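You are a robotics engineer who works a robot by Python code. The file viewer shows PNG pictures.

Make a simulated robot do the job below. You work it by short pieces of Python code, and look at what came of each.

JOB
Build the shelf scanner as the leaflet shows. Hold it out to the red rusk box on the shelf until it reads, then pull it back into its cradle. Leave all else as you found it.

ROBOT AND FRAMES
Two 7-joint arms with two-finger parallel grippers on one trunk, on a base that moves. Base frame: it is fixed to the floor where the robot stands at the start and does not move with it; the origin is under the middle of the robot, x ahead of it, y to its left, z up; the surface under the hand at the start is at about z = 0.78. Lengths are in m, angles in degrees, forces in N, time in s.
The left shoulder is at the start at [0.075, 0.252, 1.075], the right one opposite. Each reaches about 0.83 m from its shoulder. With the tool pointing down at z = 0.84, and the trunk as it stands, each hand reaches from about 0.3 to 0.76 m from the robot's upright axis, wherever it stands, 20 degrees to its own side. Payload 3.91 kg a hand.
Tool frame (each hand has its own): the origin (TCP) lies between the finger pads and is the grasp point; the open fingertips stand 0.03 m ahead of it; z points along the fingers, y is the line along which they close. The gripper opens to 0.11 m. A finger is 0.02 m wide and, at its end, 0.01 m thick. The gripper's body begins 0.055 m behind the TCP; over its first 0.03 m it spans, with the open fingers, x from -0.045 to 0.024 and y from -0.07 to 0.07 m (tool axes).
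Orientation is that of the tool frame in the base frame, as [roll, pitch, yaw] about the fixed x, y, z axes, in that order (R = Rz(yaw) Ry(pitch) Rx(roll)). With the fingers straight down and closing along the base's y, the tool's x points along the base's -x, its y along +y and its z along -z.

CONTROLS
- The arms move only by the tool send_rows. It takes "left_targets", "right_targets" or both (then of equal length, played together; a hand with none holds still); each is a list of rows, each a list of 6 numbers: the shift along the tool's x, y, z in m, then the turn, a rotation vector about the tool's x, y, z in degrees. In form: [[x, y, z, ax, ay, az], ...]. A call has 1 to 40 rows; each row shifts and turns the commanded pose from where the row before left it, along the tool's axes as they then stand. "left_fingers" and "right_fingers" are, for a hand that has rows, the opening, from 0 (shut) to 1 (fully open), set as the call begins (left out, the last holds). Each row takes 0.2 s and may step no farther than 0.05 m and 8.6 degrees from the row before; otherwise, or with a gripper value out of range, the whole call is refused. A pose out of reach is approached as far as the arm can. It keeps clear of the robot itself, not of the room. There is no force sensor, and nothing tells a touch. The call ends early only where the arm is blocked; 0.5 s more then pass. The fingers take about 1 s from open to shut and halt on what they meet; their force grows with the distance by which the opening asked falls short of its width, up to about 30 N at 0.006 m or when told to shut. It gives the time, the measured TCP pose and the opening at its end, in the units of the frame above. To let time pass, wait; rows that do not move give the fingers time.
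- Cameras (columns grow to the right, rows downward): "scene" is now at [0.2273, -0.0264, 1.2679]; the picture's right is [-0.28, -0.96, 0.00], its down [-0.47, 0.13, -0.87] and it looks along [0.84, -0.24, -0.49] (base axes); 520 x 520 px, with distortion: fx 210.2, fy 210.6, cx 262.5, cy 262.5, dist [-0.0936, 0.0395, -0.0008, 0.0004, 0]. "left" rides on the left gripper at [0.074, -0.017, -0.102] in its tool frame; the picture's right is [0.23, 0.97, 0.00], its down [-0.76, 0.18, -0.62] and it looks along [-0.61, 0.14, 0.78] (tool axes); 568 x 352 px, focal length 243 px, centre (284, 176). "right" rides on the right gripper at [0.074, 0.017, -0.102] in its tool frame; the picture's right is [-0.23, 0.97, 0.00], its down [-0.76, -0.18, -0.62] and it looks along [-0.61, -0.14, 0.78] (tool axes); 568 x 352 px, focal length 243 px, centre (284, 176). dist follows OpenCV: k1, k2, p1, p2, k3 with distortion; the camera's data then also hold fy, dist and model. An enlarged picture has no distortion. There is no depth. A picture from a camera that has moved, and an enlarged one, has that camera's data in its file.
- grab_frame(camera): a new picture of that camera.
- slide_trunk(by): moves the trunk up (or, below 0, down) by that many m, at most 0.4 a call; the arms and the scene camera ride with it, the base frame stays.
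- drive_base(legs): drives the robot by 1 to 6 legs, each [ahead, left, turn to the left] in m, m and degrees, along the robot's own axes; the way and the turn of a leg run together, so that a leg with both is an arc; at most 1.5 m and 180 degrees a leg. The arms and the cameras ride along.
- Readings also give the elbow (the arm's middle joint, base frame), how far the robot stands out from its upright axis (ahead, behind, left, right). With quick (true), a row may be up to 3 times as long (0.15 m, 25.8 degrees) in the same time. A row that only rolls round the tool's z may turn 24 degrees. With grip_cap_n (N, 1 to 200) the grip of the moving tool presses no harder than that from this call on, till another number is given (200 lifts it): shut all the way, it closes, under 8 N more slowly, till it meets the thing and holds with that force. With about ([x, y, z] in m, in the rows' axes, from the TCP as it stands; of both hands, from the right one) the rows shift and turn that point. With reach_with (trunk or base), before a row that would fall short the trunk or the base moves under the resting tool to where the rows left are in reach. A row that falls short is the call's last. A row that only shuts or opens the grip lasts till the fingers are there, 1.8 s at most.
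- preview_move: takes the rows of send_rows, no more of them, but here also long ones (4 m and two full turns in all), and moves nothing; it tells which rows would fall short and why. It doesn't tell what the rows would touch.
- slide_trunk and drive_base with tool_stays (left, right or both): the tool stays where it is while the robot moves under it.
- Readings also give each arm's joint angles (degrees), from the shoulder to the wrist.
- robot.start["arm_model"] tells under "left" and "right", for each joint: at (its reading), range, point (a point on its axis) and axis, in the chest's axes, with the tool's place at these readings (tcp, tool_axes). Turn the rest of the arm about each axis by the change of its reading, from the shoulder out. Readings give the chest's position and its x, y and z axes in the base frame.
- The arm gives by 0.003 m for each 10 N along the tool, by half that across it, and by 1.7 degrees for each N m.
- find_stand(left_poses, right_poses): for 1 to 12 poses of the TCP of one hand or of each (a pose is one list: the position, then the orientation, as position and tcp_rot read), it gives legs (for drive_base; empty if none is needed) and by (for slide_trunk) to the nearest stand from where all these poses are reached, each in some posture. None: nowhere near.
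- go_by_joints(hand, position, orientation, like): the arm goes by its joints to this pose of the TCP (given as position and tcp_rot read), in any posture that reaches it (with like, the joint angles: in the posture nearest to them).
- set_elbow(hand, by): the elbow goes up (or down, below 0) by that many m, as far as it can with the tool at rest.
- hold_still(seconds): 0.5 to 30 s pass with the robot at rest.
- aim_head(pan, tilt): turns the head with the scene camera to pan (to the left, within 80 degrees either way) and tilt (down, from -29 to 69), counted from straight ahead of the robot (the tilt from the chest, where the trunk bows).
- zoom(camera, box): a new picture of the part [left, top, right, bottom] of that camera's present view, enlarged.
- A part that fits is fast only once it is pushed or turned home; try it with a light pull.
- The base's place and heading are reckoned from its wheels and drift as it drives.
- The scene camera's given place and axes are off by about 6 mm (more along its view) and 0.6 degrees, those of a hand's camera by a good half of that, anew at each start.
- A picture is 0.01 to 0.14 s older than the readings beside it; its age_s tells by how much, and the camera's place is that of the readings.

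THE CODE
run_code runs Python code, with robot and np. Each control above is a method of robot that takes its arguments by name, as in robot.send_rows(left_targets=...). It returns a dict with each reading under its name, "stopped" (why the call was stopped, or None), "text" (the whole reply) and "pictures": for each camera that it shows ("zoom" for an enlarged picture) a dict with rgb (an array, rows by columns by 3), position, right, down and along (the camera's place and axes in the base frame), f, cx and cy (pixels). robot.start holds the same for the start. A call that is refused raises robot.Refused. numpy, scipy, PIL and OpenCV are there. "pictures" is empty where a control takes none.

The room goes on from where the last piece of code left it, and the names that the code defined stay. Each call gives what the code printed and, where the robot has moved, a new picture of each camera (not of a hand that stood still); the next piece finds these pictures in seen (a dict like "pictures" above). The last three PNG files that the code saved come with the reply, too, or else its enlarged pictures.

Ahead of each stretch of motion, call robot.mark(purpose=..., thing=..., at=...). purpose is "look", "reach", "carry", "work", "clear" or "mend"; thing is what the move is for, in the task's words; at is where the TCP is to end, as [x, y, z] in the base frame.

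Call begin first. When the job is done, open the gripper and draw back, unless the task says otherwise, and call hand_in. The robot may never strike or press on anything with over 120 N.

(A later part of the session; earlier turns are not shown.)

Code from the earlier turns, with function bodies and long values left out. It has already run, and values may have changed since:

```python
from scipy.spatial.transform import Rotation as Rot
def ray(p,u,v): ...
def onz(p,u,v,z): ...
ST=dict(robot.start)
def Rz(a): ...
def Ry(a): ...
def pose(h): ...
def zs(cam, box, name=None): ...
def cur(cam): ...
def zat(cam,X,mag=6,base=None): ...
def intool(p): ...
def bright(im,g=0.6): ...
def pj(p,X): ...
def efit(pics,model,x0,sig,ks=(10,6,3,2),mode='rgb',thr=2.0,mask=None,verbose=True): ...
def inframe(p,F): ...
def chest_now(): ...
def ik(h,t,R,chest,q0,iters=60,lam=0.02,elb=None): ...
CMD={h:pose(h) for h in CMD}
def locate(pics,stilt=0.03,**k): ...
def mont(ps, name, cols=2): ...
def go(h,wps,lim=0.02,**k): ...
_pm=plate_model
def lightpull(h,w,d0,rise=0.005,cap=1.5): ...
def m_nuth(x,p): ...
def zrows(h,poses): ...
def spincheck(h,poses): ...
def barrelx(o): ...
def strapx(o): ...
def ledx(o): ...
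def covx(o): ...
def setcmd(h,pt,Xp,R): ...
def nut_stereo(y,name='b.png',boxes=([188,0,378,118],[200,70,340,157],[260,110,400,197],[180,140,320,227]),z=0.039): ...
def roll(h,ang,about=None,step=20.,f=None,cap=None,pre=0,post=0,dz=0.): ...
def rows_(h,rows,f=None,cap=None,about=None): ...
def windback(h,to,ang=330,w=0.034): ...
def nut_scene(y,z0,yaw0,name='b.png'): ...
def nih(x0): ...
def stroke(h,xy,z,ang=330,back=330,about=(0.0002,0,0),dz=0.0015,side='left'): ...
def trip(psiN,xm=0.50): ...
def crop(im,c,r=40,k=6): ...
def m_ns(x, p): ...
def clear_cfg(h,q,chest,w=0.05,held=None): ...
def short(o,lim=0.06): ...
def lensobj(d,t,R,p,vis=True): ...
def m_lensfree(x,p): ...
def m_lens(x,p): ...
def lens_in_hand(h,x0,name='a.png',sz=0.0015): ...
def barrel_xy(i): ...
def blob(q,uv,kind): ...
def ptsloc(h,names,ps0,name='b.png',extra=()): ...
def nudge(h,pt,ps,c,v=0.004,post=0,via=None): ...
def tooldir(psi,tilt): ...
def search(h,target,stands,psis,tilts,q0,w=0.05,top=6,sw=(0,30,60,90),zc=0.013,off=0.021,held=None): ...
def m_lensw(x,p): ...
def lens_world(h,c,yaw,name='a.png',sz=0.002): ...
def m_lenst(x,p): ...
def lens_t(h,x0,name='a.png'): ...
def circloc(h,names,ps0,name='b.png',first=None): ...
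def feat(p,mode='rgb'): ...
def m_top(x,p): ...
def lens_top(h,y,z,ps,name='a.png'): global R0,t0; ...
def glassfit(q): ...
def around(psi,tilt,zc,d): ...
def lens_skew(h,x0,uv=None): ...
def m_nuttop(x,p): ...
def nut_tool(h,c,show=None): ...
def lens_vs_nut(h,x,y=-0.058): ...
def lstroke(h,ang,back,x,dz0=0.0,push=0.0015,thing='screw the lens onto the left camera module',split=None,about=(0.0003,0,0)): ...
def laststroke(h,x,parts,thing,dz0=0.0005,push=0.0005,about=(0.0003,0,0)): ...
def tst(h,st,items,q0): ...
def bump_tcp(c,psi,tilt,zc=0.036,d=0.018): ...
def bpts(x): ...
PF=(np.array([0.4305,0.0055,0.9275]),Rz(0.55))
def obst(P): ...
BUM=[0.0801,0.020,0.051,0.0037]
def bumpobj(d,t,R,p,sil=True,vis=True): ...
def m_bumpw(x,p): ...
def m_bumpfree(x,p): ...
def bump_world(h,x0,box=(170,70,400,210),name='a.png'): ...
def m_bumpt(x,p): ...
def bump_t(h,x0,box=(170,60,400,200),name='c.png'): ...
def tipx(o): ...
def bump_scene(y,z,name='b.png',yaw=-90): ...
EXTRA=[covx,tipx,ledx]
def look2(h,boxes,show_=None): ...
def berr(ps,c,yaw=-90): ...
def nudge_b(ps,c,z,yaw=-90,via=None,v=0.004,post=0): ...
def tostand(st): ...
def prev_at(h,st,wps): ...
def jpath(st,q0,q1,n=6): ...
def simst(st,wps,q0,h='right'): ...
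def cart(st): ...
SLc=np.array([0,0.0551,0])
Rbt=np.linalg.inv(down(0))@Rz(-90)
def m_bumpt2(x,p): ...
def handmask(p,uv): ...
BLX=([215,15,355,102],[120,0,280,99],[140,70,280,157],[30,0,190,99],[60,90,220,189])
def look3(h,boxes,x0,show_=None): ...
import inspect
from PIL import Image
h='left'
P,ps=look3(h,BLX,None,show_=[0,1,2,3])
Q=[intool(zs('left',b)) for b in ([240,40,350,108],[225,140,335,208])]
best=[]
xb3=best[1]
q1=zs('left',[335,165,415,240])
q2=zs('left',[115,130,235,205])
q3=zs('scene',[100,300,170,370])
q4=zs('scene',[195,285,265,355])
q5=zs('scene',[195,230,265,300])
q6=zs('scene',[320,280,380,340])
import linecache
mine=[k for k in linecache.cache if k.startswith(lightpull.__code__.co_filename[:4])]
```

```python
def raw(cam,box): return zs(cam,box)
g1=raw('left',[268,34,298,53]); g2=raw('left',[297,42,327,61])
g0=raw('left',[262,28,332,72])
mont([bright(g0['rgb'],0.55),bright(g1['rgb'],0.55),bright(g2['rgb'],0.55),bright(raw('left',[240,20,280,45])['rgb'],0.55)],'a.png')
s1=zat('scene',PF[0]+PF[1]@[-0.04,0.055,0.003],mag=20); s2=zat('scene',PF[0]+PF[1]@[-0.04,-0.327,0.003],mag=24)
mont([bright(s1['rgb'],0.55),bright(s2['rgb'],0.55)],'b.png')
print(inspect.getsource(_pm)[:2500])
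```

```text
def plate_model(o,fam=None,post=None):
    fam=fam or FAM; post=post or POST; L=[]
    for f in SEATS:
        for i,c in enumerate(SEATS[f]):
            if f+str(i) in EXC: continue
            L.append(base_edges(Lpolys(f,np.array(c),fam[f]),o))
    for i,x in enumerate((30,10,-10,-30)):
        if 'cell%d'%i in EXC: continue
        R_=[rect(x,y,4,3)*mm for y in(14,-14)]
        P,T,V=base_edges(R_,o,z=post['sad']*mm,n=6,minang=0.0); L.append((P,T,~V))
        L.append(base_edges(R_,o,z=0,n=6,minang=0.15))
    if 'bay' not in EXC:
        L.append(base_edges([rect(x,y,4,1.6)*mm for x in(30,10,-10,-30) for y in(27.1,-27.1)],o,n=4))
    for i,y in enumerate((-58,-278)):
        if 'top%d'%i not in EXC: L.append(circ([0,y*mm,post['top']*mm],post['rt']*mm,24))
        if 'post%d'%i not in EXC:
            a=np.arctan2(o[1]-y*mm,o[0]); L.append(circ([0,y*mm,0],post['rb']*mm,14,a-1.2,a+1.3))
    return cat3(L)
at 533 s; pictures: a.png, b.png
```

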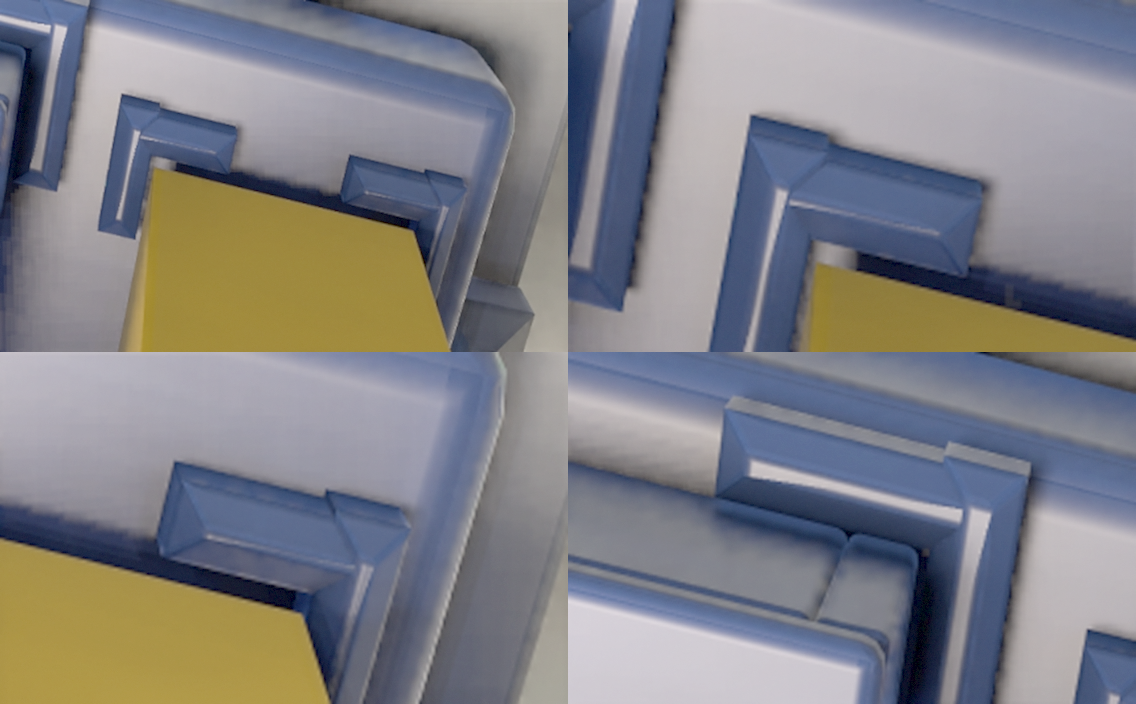

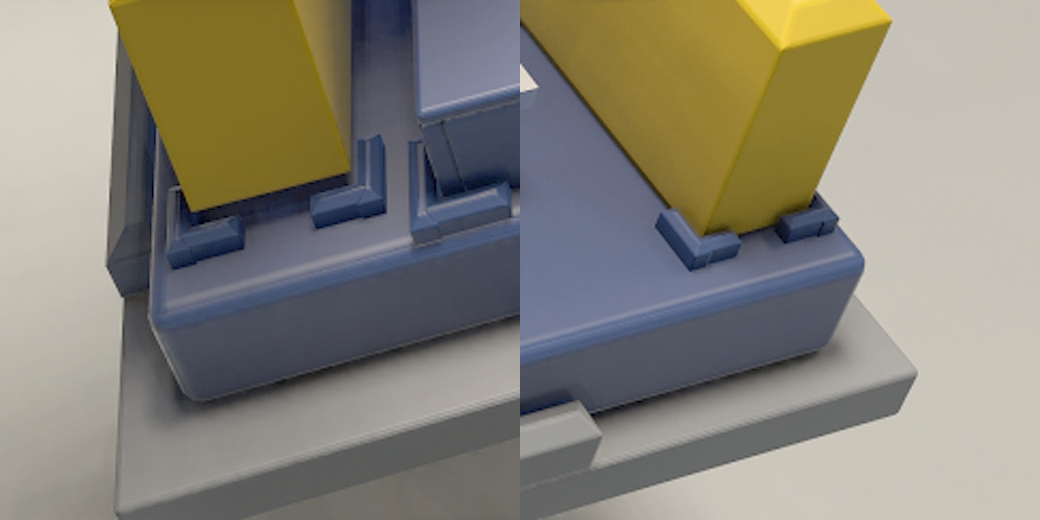

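```python
P,ps=look3('left',BLX,None)
Sa=[zat('scene',PF[0]+PF[1]@c,mag=7) for c in([-0.03,-0.29,0.01],[0,-0.12,0.02],[0,-0.03,0.01],[0,-0.20,0.01])]; locate(Sa,sp=0.003,stilt=0.1,syaw=0.8)
gH=inframe(zs('left',[268,34,326,70]),PF); sS=inframe(zat('scene',PF[0]+PF[1]@[-0.04,0.055,0.003],mag=34),PF)
from PIL import ImageDraw
def gridim(q,s=2,g=0.55,step=20):
    im=Image.fromarray(bright(q['rgb'],g)); im=im.resize((im.width*s,im.height*s),Image.BICUBIC); d=ImageDraw.Draw(im)
    for u in range(0,im.width//s,step):
        for v in range(0,im.height//s,step):
            d.ellipse([(u+0.5)*s-1,(v+0.5)*s-1,(u+0.5)*s+0.5,(v+0.5)*s+0.5],fill=(255,0,0) if u%100==0 or v%100==0 else (0,255,0))
    return im
gridim(gH).save('a.png'); gridim(sS).save('b.png')
print(gH['position'],sS['position'],gH['f'],sS['f'])
```

```text
locate: shift mm [ 0.2 -0.8  0.5] [-0.   -0.    0.46] TCP on plate [ 0.9 54.5 65.5] rot [0.21 0.26 0.02]
locate: shift mm [0.2 0.3 0.9] [-0.03  0.01  0.04] TCP on plate [-264.   -26.6  396.8] rot [-55.08   0.03  74.2 ]
[-0.0721  0.0387  0.1665] [-0.2688 -0.0261  0.3962] 2379.4 2950.6
at 533 s; pictures: a.png, b.png
```

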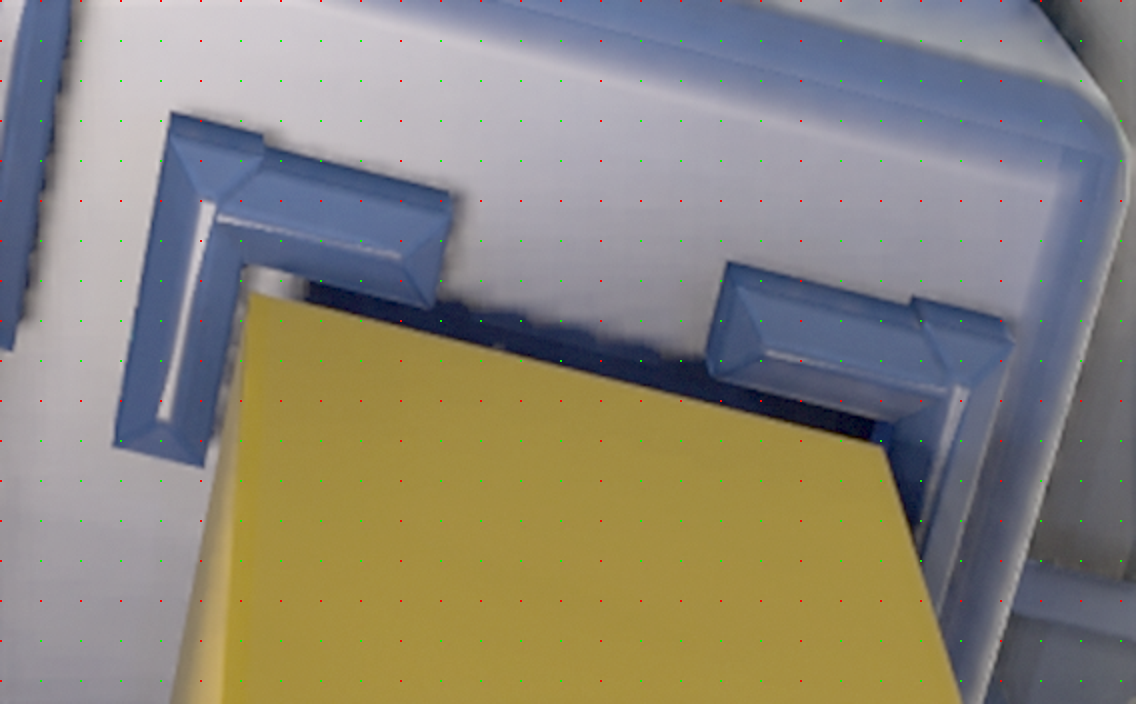

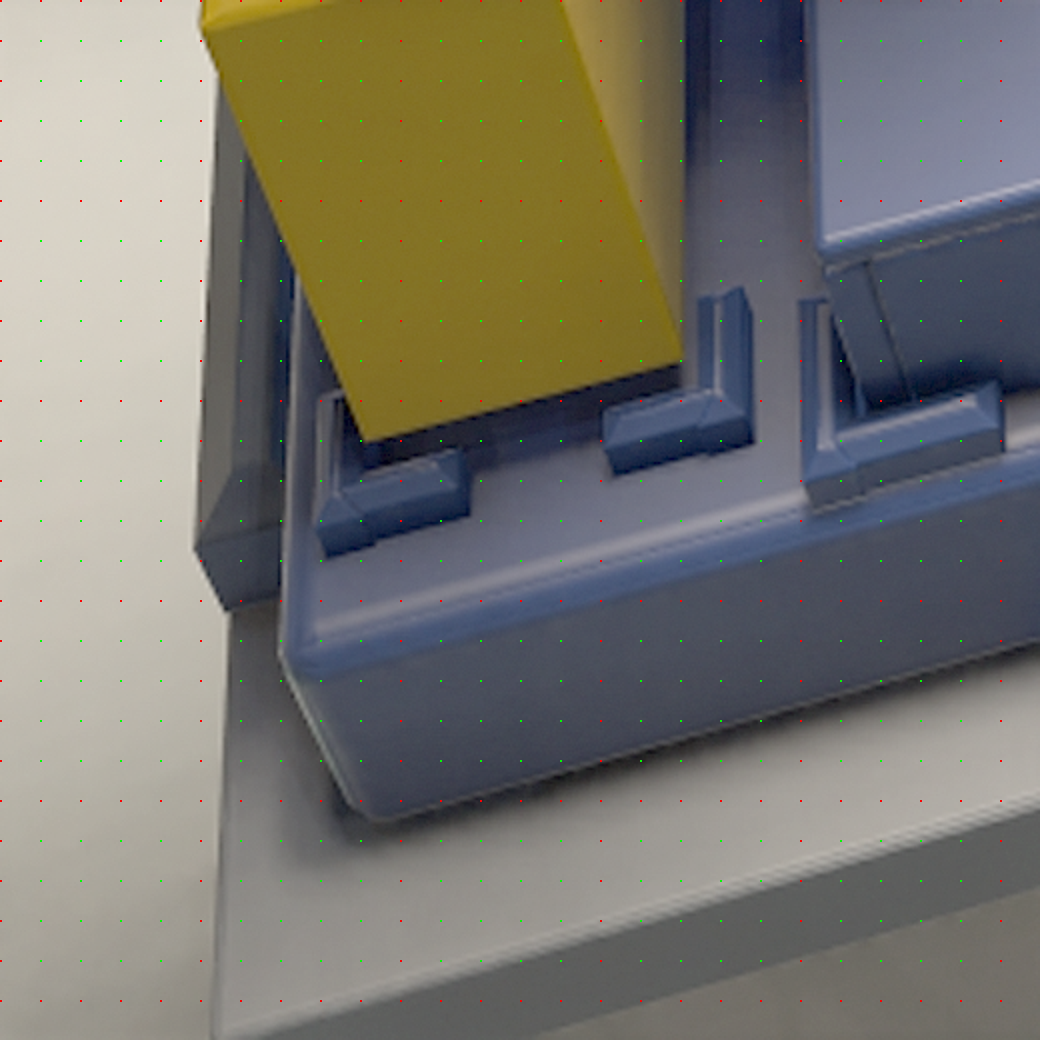

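```python
def tri(pairs):
    A=np.zeros((3,3)); b=np.zeros(3)
    for q,u,v in pairs:
        o,d=ray(q,u/2-0.5,v/2-0.5); d=d/np.linalg.norm(d); M=np.eye(3)-np.outer(d,d); A+=M; b+=M@o
    X=np.linalg.solve(A,b); return (X*1000).round(2),[ (pj(q,X[None])[0]*2+1-[u,v]).round(1).tolist() for q,u,v in pairs]
pts={'bump -y':((250,292),(682,359)),'bump +y':((882,446),(366,442)),
 'foot -y outer':((171,111),(754,441)),'foot -y armend':((450,190),(613,476)),'foot +y armend':((728,260),(471,514)),'foot +y outer':((1003,319),(327,559)),
 'ridge -y armend':((400,256),(618,409)),'ridge +y armend':((765,352),(442,455)),'ridge -y corner':((210,202),(716,388)),'ridge +y corner':((958,387),(336,492)),
 'eave -y outer':((169,132),(750,412)),'eave -y armend in':((434,308),(601,413)),'eave -y far':((114,446),(752,306))}
for k,(a,b) in pts.items(): print(k,*tri([(gH,*a),(sS,*b)]))
```

```text
bump -y [-41.42  44.79   6.85] [[1.9, -0.3], [0.8, -0.5]]
bump +y [-41.56  64.61   7.11] [[-1.7, -0.1], [-0.8, 0.3]]
foot -y outer [-44.54  41.51   0.36] [[-0.4, 0.1], [-0.2, 0.1]]
foot -y armend [-44.33  50.45   0.34] [[0.1, -0.0], [0.0, -0.0]]
foot +y armend [-44.35  59.41   0.37] [[-1.2, -0.0], [-0.6, 0.3]]
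foot +y outer [-44.62  68.41   0.1 ] [[-1.2, -0.1], [-0.6, 0.2]]
ridge -y armend [-43.23  49.01   6.11] [[0.6, -0.1], [0.3, -0.2]]
ridge +y armend [-43.01  60.34   5.74] [[-8.0, -0.3], [-4.0, 1.6]]
ridge -y corner [-43.25  43.02   5.5 ] [[-2.2, 0.4], [-1.0, 0.6]]
ridge +y corner [-43.37  66.72   5.41] [[-0.4, -0.0], [-0.2, 0.1]]
eave -y outer [-44.45  41.34   3.63] [[-6.3, 1.1], [-2.8, 1.9]]
eave -y armend in [-41.55  50.59   3.29] [[1.8, -0.2], [0.8, -0.5]]
eave -y far [-34.54  41.69  -0.86] [[-0.3, 0.1], [-0.2, 0.1]]
at 533 s; pictures: none, as the robot has not moved
```

```python
print(robot.start['arm_model']['left']['range'])
for s in (1,-1):
    print(robot.preview_move(left_targets=[[0,0,-0.035,0,0,0]]+[[0,0,0,0,0,22.5*s]]*8+[[0,0,0.04,0,0,0]])['text'][:400])
t,R=pose('left')
for s in (1,-1):
    q,e,pts=ik('left',t+[0,0,0.035],R@Rz(20*s),chest_now(),np.array(ST['left_joint angles'])); print(s,q.round(),e)
```

```text
[[-66.0, 170.0], [-23.0, 147.0], [-147.0, 147.0], [2.0, 144.0], [-164.0, 164.0], [-115.0, 115.0], [-172.0, 172.0]]
every row is in reach
left hand would fall short: row 7, 8, 9, 10 (row 7: joint 1, 7 at its end (1 is at the shoulder); short by 0.001 m and 11.0 degrees; another posture of the arm reaches the last pose; with reach_with the robot looks for a place from which the rows are in reach)
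1 [122.  23. -82. 101.  97. -99.  59.] 4.807253521338482e-10
-1 [122.  23. -83. 101.  97. -98.  99.] 1.2878519516481582e-10
at 533 s; pictures: scene
```

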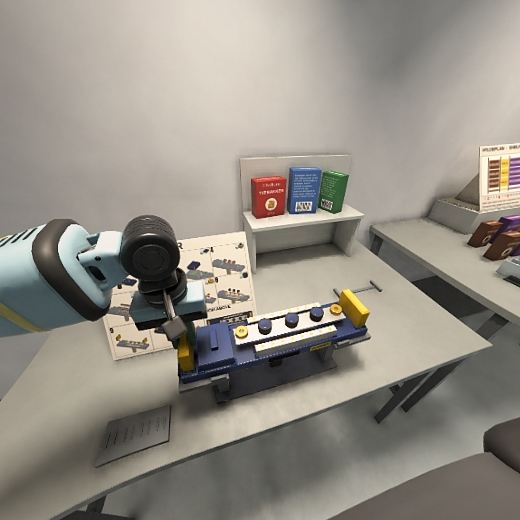

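```python
h='left'
robot.mark(purpose='mend',thing='left bumper: lift it clear and turn it end for end',at=[0.4338,0.0605,1.028])
t,R=CMD[h]
go(h,[(t+[0,0,0.034],None)],v=0.02,f=0,cap=200,pre=1)
roll(h,180,about=[0.002,0,0.06],step=22.5)
q1=zat('scene',PF[0]+PF[1]@[0,0.055,0.01],mag=8); q2=zs('left',[215,15,375,115])
mont([bright(q1['rgb'],0.55)],'a.png'); mont([bright(q2['rgb'],0.6)],'b.png')
```

```text
go left 4 rows -> [0.433  0.0596 1.0268] err mm [-2.4  0.4 -1.1] deg [0.2  0.2  0.14] w 0.0188
roll 180 -> [0.431  0.0608 1.0266] err mm [-0.4  1.6 -1.3] deg [0.1  0.2  0.24] w 0.0188 q7 -99.9 None
at 537 s; pictures: scene, left, a.png, b.png
```

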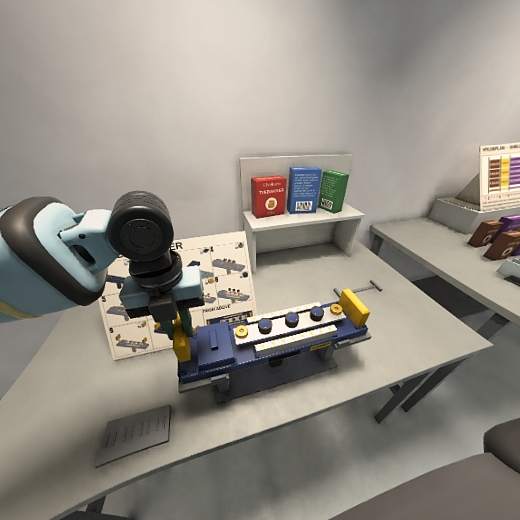

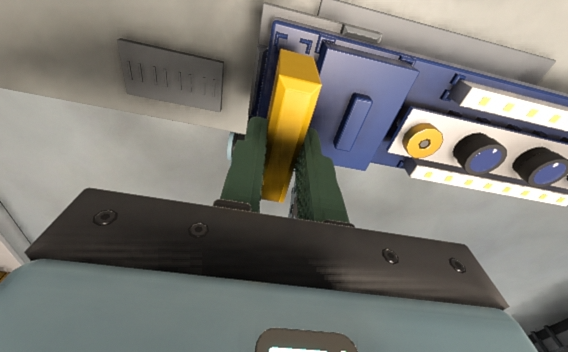

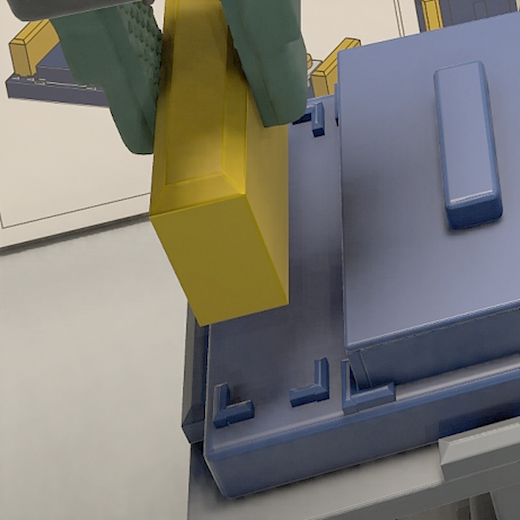

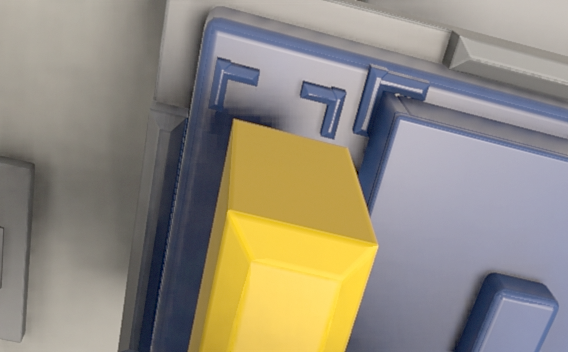

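```python
h='left'
BLY=([250,5,390,92],[300,25,440,112],[300,90,440,177],[390,60,540,153],[380,110,530,203])
P,ps=look3(h,BLY,None,show_=[0,1,3,4])
curL=cur('left')
Q=[intool(zs('left',b)) for b in ([240,40,350,108],[225,140,335,208])]
xb3=efit(Q,m_bumpt2,[0.0021,0,0.0604,0,0.023,0],[0.003,0.0003,0.004,0.002,0.03,0.002],ks=(12,8,4,2)); bt=xb3[:3].copy()
berr(ps,SLc,yaw=90)
gH=inframe(zs('left',[268,24,326,60]),PF); gridim(gH).save('b.png')
```

```text
locate: shift mm [ 1.7 -0.8 -1.5] [ 0.   -0.   -0.04] TCP on plate [-0.5 54.  97.4] rot [ -0.15  -0.07 179.61]
efit n 65 med px 0.36 x [ 0.0021 -0.      0.0604 -0.0011  0.0251 -0.0007]
bumper off seat [ 1.53 -0.91 36.99] turned [ 0.15  0.07 -0.39]
at 537 s; pictures: a.png, b.png
```

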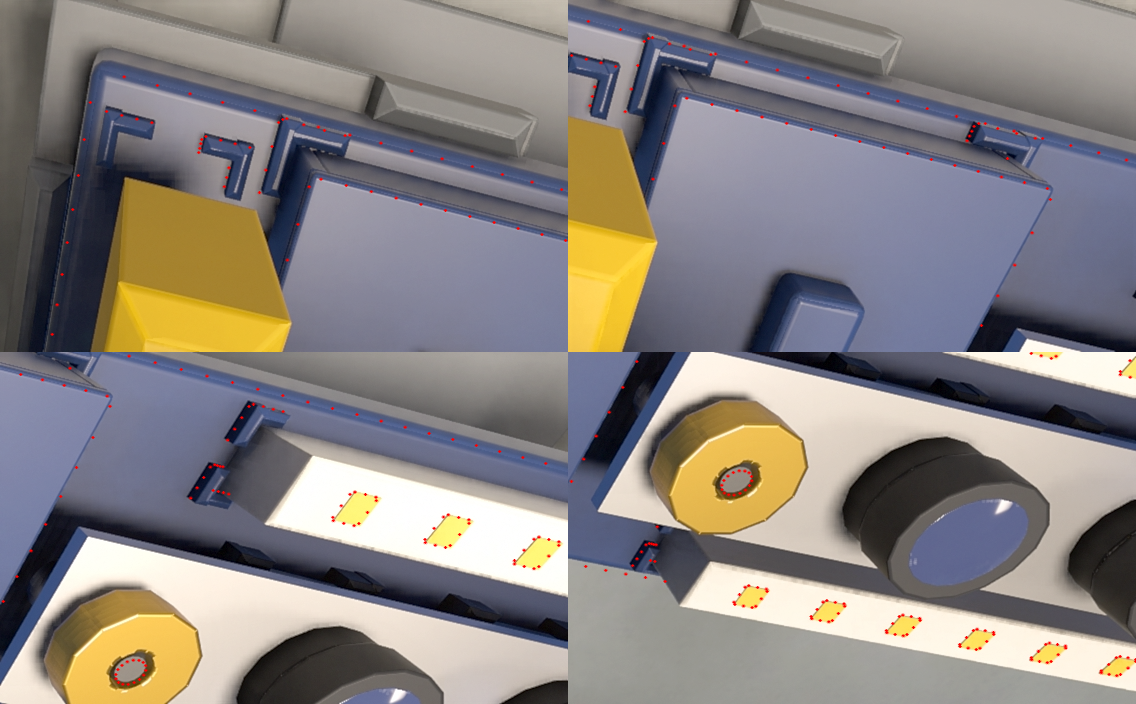

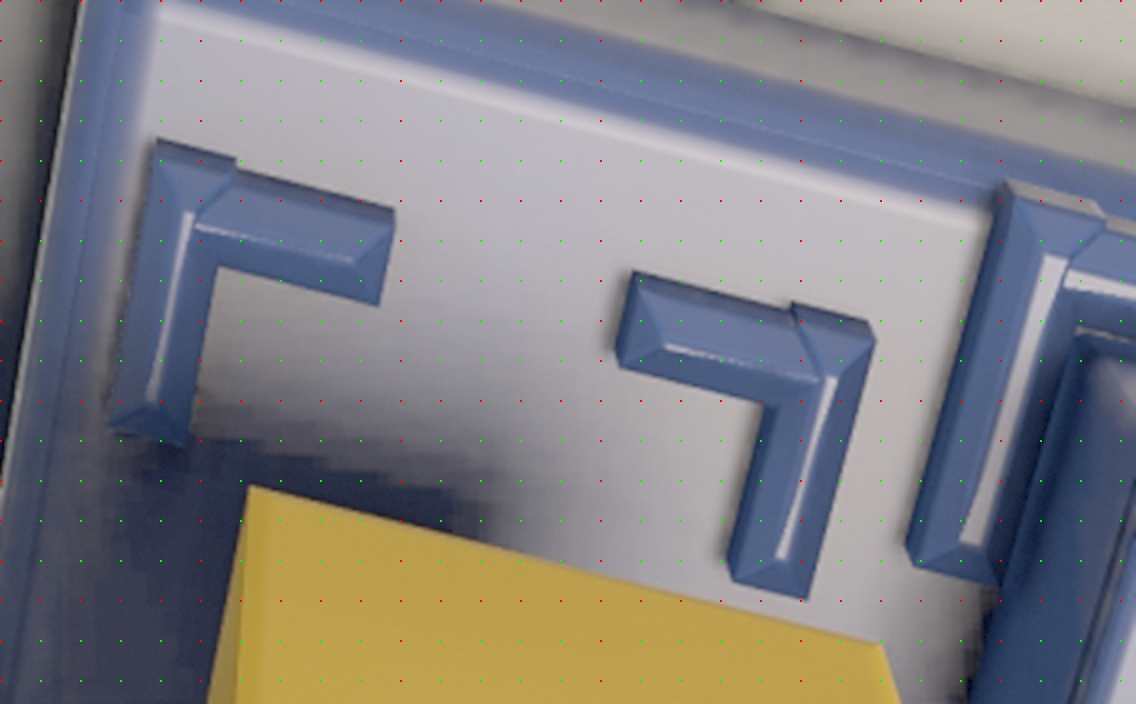

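```python
for k,(u,v,z) in {'foot +y outer':(158,139,0),'foot +y arm':(394,209,0),'foot -y arm':(634,271,0),'foot -y outer':(868,323,0),'eave in +y':(218,267,0.0032),'eave in -y':(763,403,0.0032),'eave arm +y':(379,304,0.0032),'eave arm -y':(619,366,0.0032)}.items():
    print(k,(onz(gH,u/2-0.5,v/2-0.5,z)*1000).round(2))
for k,(u,v) in {'b +y':(249,486),'b -y':(881,645)}.items(): print(k,(onz(gH,u/2-0.5,v/2-0.5,0.038)*1000).round(2))
print(gH['position'])
```

```text
foot +y outer [44.36 68.36  0.  ]
foot +y arm [44.04 59.53  0.  ]
foot -y arm [44.   50.49  0.  ]
foot -y outer [44.22 41.62  0.  ]
eave in +y [41.36 65.47  3.2 ]
eave in -y [41.36 45.07  3.2 ]
eave arm +y [41.46 59.53  3.2 ]
eave arm -y [41.4  50.53  3.2 ]
b +y [41.51 63.93 38.  ]
b -y [41.37 43.88 38.  ]
[0.0732 0.0687 0.1981]
at 537 s; pictures: none, as the robot has not moved
```

```python
Sa=[zat('scene',PF[0]+PF[1]@c,mag=7) for c in([-0.03,-0.29,0.01],[0,-0.12,0.02],[0,-0.03,0.01],[0,-0.20,0.01])]; locate(Sa,sp=0.003,stilt=0.1,syaw=0.8)
sS=inframe(zat('scene',PF[0]+PF[1]@[-0.04,0.055,0.035],mag=13),PF); gridim(sS).save('b.png')
```

```text
locate: shift mm [2.5 1.7 1.9] [-0.14  0.34 -0.06] TCP on plate [-261.2  -25.4  396.3] rot [-54.8    0.22  74.1 ]
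at 537 s; pictures: b.png
```

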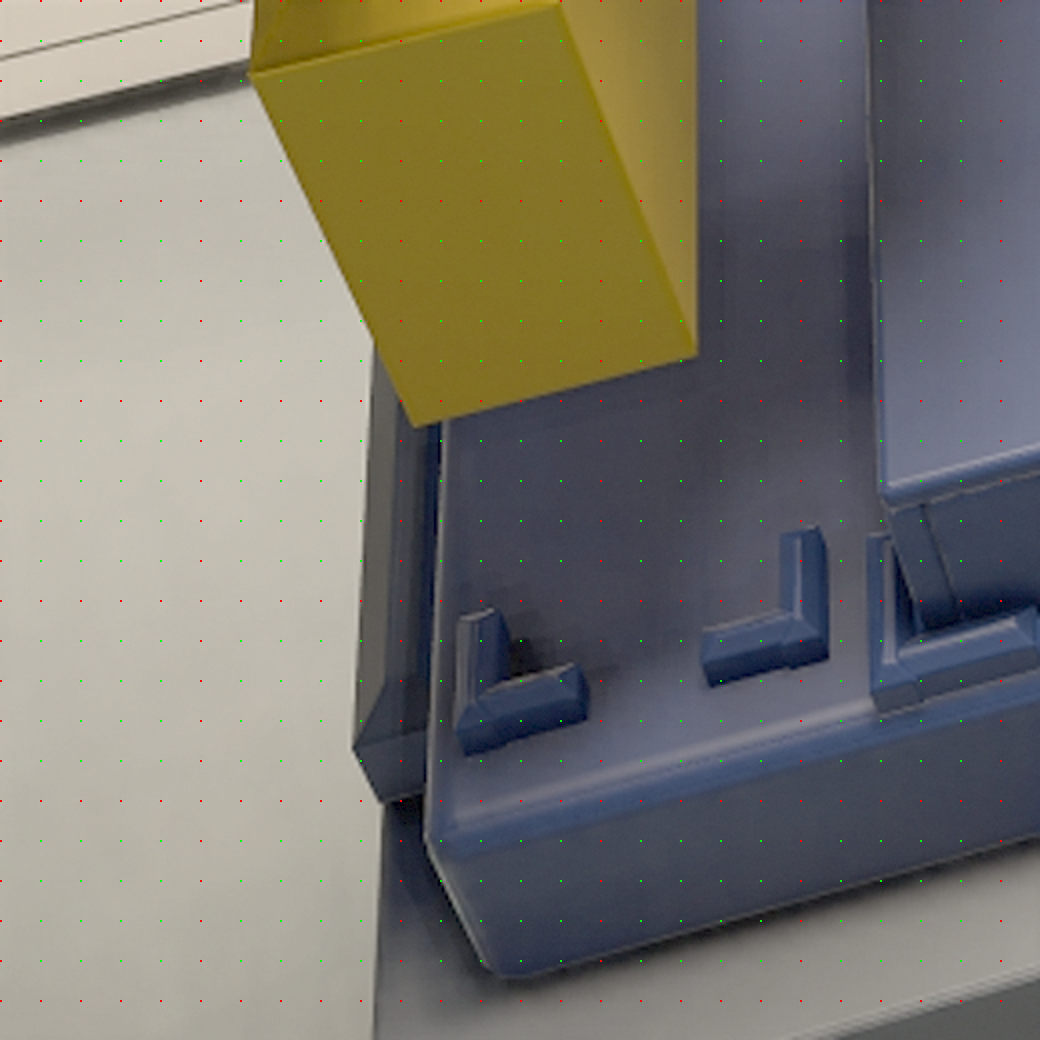

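```python
for k,(u,v,z) in {'foot +y outer':(466,755,0),'foot +y arm':(587,719,0),'foot -y arm':(711,687,0),'foot -y outer':(829,657,0),'b +y':(414,428,0.036),'b -y':(697,355,0.036),'top +y':(250,74,0.0833),'top -y':(560,5,0.0833)}.items():
    print(k,(onz(sS,u/2-0.5,v/2-0.5,z)*1000).round(2))
print(CMD['left'],pose('left'))
```

```text
foot +y outer [-44.4   68.38   0.  ]
foot +y arm [-44.13  59.52   0.  ]
foot -y arm [-44.23  50.34   0.  ]
foot -y outer [-44.36  41.52   0.  ]
b +y [-39.15  64.41  36.  ]
b -y [-39.06  44.45  36.  ]
top +y [-40.23  64.43  83.3 ]
top -y [-40.58  44.37  83.3 ]
(array([0.4314, 0.0592, 1.0279]), array([[ 1.    , -0.0024,  0.    ],
       [-0.0024, -1.    ,  0.    ],
       [ 0.    ,  0.    , -1.    ]])) (array([0.431 , 0.0608, 1.0266]), array([[ 1.    ,  0.0017, -0.0035],
       [ 0.0017, -1.    ,  0.0017],
       [-0.0035, -0.0017, -1.    ]]))
at 537 s; pictures: none, as the robot has not moved
```

```python
h='left'
robot.mark(purpose='mend',thing='left bumper: set it into its seat again',at=[0.4338,0.0605,0.9892])
t,R=CMD[h]; pt=t+R@bt; R2=Ry(1.5)@Rz(0.38)@R
d=PF[1]@np.array([-0.0012,0.0008,0.0065-0.037])
go(h,[(pt+[d[0],d[1],-0.018]-R2@bt,R2),(pt+d-R2@bt,R2)],v=0.012,blend=0.004)
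def meas(show=True):
    global bt,xb3,curL,gH,sS
    P,ps=look3(h,BLY,None)
    curL=cur('left')
    Q=[intool(zs('left',b)) for b in ([240,40,350,108],[225,140,335,208])]
    xb3=efit(Q,m_bumpt2,xb3,[0.003,0.0003,0.004,0.002,0.03,0.002],ks=(14,8,4,2)); bt=xb3[:3].copy()
    e,a=berr(ps,SLc,yaw=90)
    Rb=PF[1].T@ps[1]@Rot.from_rotvec(xb3[3:]).as_matrix()@Rbt@Rz(-90); print('bumper turned on plate',Rot.from_matrix(Rb).as_rotvec(degrees=True).round(2))
    Sa=[zat('scene',PF[0]+PF[1]@c,mag=7) for c in([-0.03,-0.29,0.01],[0,-0.12,0.02],[0,-0.03,0.01],[0,-0.20,0.01])]; locate(Sa,sp=0.003,stilt=0.1,syaw=0.8,verbose=False)
    gH=inframe(zs('left',[268,30,326,66]),PF); sS=inframe(zat('scene',PF[0]+PF[1]@[-0.04,0.055,0.022],mag=17),PF)
    gridim(gH).save('a.png'); gridim(sS).save('b.png'); return ps,e
ps,e=meas()
```

```text
go left 4 rows -> [0.4299 0.0614 0.997 ] err mm [-1.9  1.4 -0.4] deg [-0.01 -0.   -0.14] w 0.0188
locate: shift mm [ 1.8 -0.6 -0.2] [ 0.   -0.   -0.04] TCP on plate [-0.8 55.  68.9] rot [ -0.01  -1.39 179.51]
efit n 66 med px 0.23 x [ 0.002  -0.      0.0604 -0.0005  0.0217 -0.0008]
bumper off seat [-0.28 -0.09  8.43] turned [ 0.01  1.39 -0.49]
bumper turned on plate [-0.02  0.15 -0.44]
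at 538 s; pictures: scene, left, a.png, b.png
```

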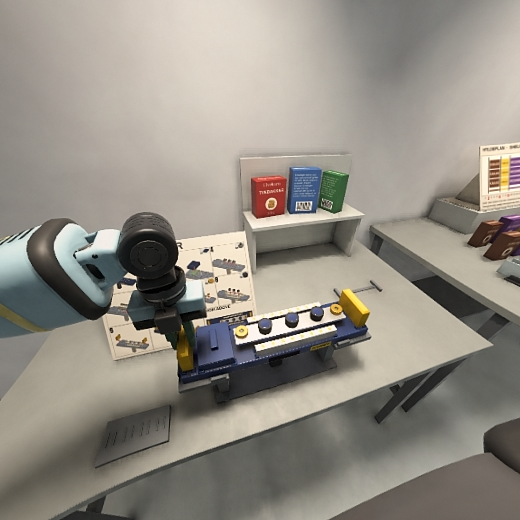

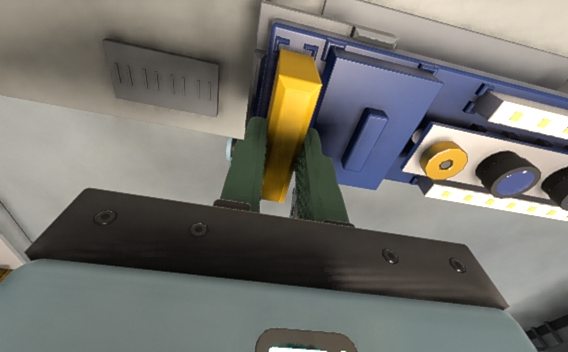

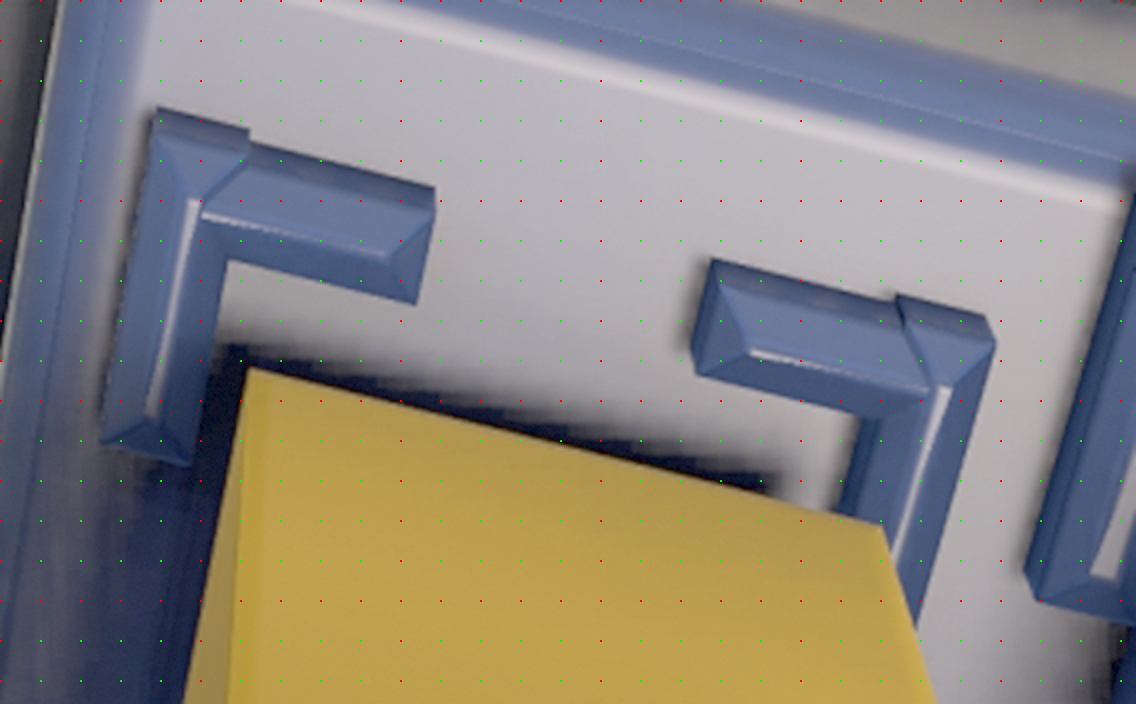

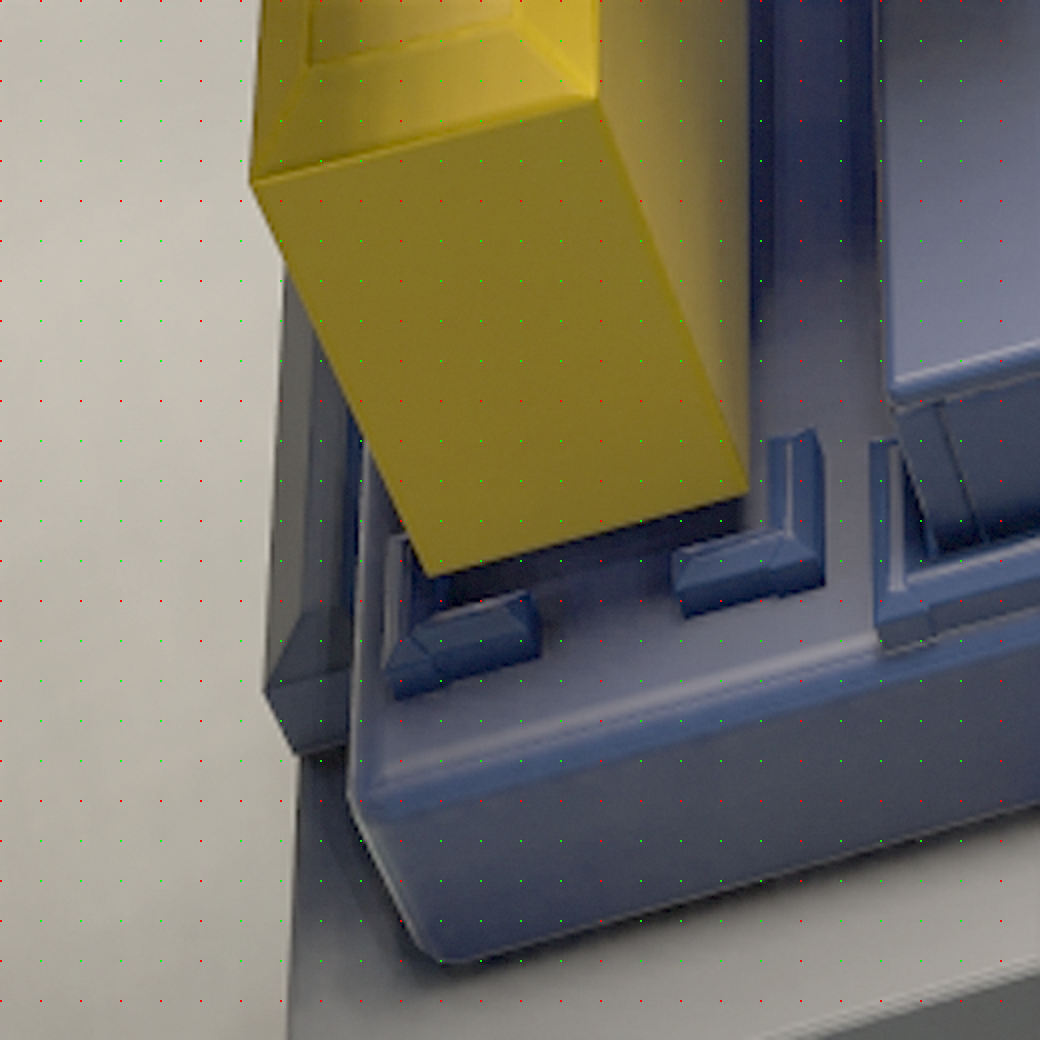

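```python
def pk(q,D):
    for k,(u,v,z) in D.items(): print(k,(onz(q,u/2-0.5,v/2-0.5,z)*1000).round(2))
zb=0.0084
pk(gH,{'far foot +y':(158,107,0),'far foot -y':(986,317,0),'eave +y':(228,261,0.0032),'b +y':(249,367,zb),'b -y':(882,527,zb)})
pk(sS,{'near foot +y':(395,700,0),'near foot -y':(825,584,0),'b +y':(428,578,zb),'b -y':(748,491,zb),'t +y':(250,183,zb+0.0473),'t -y':(597,96,zb+0.0473)})
```

```text
far foot +y [44.49 68.66  0.  ]
far foot -y [44.37 41.8   0.  ]
eave +y [41.42 65.75  3.2 ]
b +y [39.79 64.67  8.4 ]
b -y [39.6  44.57  8.4 ]
near foot +y [-44.52  68.43   0.  ]
near foot -y [-44.47  41.53   0.  ]
b +y [-41.83  64.68   8.4 ]
b -y [-41.65  44.82   8.4 ]
t +y [-42.03  64.72  55.7 ]
t -y [-41.96  44.86  55.7 ]
at 538 s; pictures: none, as the robot has not moved
```

```python
h='left'
t,R=CMD[h]; pt=t+R@bt; R2=Rz(0.3)@R
d=np.array([0.0009,0.0005,-0.0062])
go(h,[(pt+[d[0],d[1],-0.001]-R2@bt,R2),(pt+d-R2@bt,R2)],v=0.003,blend=0.0005)
ps,e=meas()
```

```text
go left 4 rows -> [0.4318 0.0623 0.9904] err mm [-0.9  1.8 -0.8] deg [-0.11 -0.1  -0.04] w 0.0188
locate: shift mm [ 1.7 -0.5  0.7] [-0.   -0.   -0.07] TCP on plate [ 0.5 55.9 63.5] rot [ -0.02  -1.38 179.94]
efit n 62 med px 0.28 x [ 0.0024 -0.0001  0.0602 -0.0004  0.0297 -0.0012]
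bumper off seat [1.43 0.92 3.26] turned [ 0.02  1.38 -0.06]
bumper turned on plate [-0.01 -0.32  0.01]
at 539 s; pictures: scene, left, a.png, b.png
```

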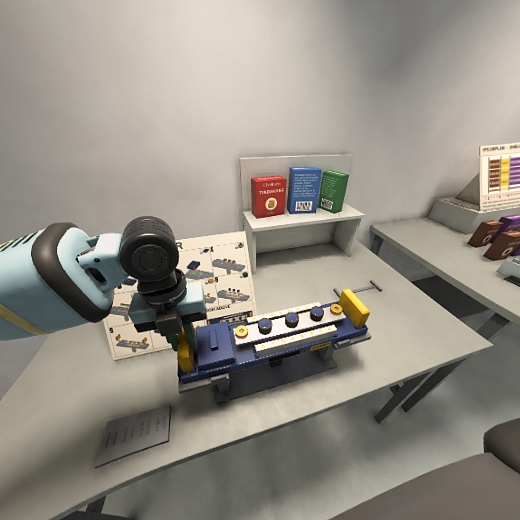

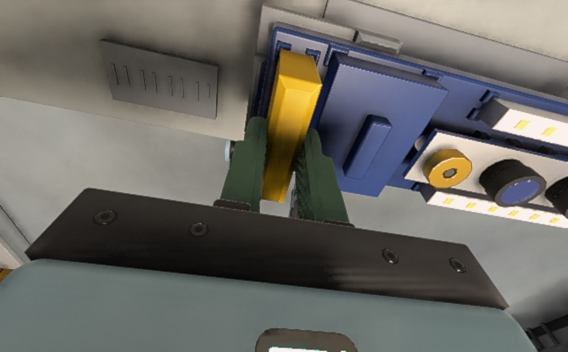

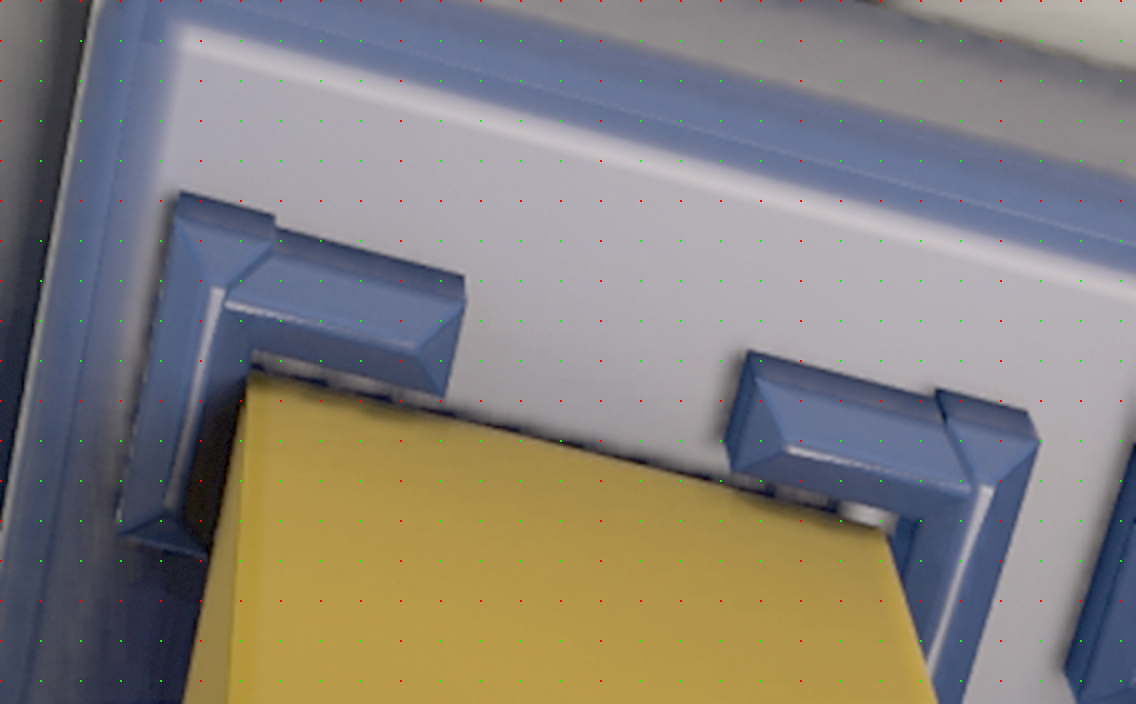

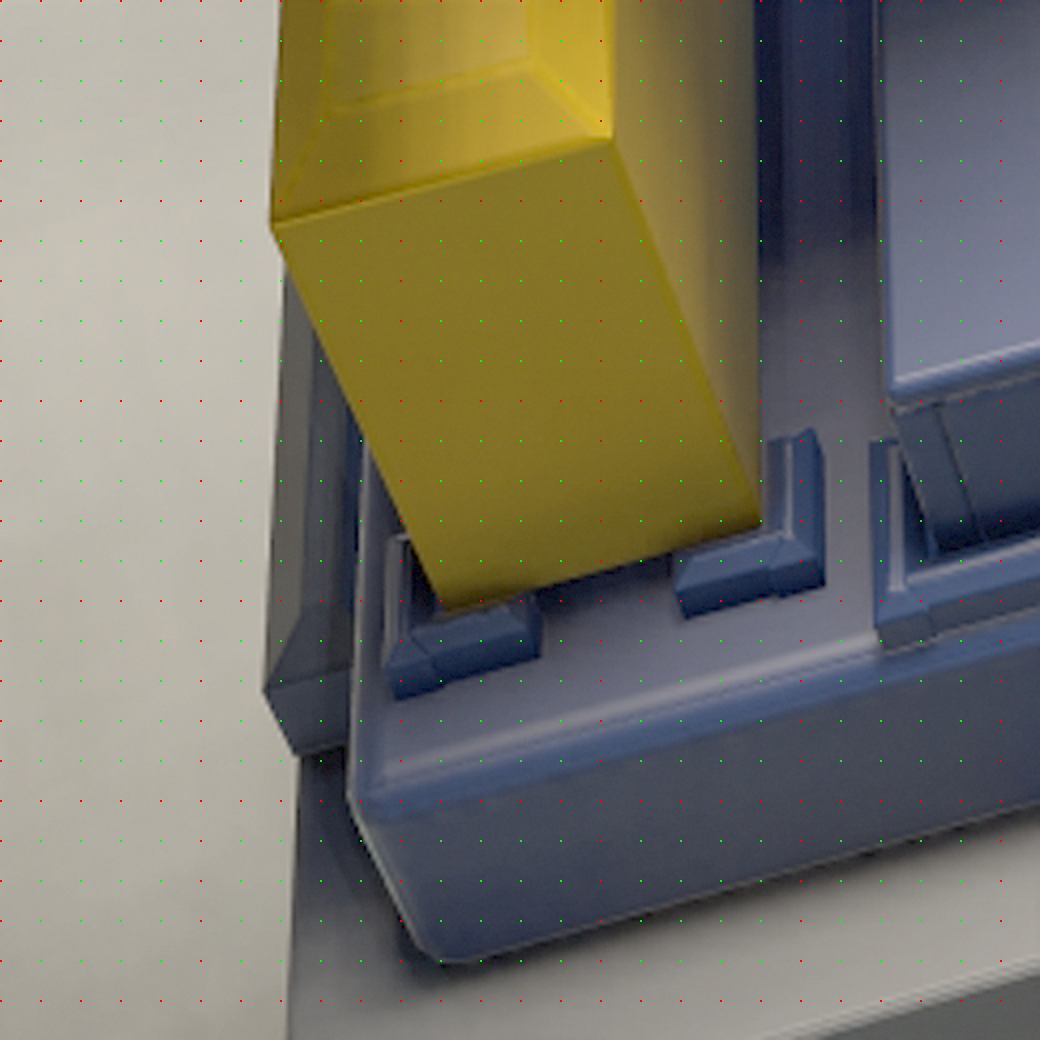

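```python
for zb in (0.0,0.001,0.002):
    print('zb',zb)
    pk(gH,{'far foot +y':(181,191,0),'far foot -y':(1028,413,0),'eave +y':(254,349,0.0032),'eave -y':(893,513,0.0032),'b +y':(247,373,zb),'b -y':(886,532,zb)})
    pk(sS,{'b +y':(444,611,zb),'b -y':(762,524,zb),'t +y':(272,228,zb+0.0473),'t -y':(611,139,zb+0.0473)})
```

```text
zb 0.0
far foot +y [44.65 68.88  0.  ]
far foot -y [44.48 41.9   0.  ]
eave +y [41.6 65.9  3.2]
eave -y [41.49 45.66  3.2 ]
b +y [40.19 65.86  0.  ]
b -y [40.21 45.19  0.  ]
b +y [-39.45  65.54   0.  ]
b -y [-39.27  45.46   0.  ]
t +y [-39.81  65.48  47.3 ]
t -y [-39.52  45.72  47.3 ]
zb 0.001
far foot +y [44.65 68.88  0.  ]
far foot -y [44.48 41.9   0.  ]
eave +y [41.6 65.9  3.2]
eave -y [41.49 45.66  3.2 ]
b +y [40.41 65.9   1.  ]
b -y [40.43 45.35  1.  ]
b +y [-40.02  65.31   1.  ]
b -y [-39.85  45.28   1.  ]
t +y [-40.46  65.22  48.3 ]
t -y [-40.17  45.52  48.3 ]
zb 0.002
far foot +y [44.65 68.88  0.  ]
far foot -y [44.48 41.9   0.  ]
eave +y [41.6 65.9  3.2]
eave -y [41.49 45.66  3.2 ]
b +y [40.64 65.93  2.  ]
b -y [40.65 45.51  2.  ]
b +y [-40.6   65.09   2.  ]
b -y [-40.42  45.1    2.  ]
t +y [-41.11  64.96  49.3 ]
t -y [-40.82  45.32  49.3 ]
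at 539 s; pictures: none, as the robot has not moved
```

```python
h='left'
BUM[0]=0.0816
robot.mark(purpose='work',thing='press the left bumper home',at=[0.4318,0.062,0.988])
t,R=CMD[h]; tz0=t.copy()
go(h,[(t+[0,-0.0002,-0.0045],None)],v=0.003,post=1)
ps,e=meas()
```

```text
go left 4 rows -> [0.4311 0.061  0.9887] err mm [-1.6  0.7  2. ] deg [-0.01 -0.1  -0.04] w 0.0188
locate: shift mm [1.9 0.3 0.8] [-0.   -0.   -0.67] TCP on plate [-0.1 56.  61.4] rot [  0.01  -1.42 179.33]
efit n 66 med px 0.42 x [ 0.0016  0.      0.0617  0.004   0.0344 -0.0058]
bumper off seat [ 0.02  0.88 -0.33] turned [-0.    1.42 -0.67]
bumper turned on plate [ 0.22 -0.55 -0.34]
at 540 s; pictures: scene, a.png, b.png
```

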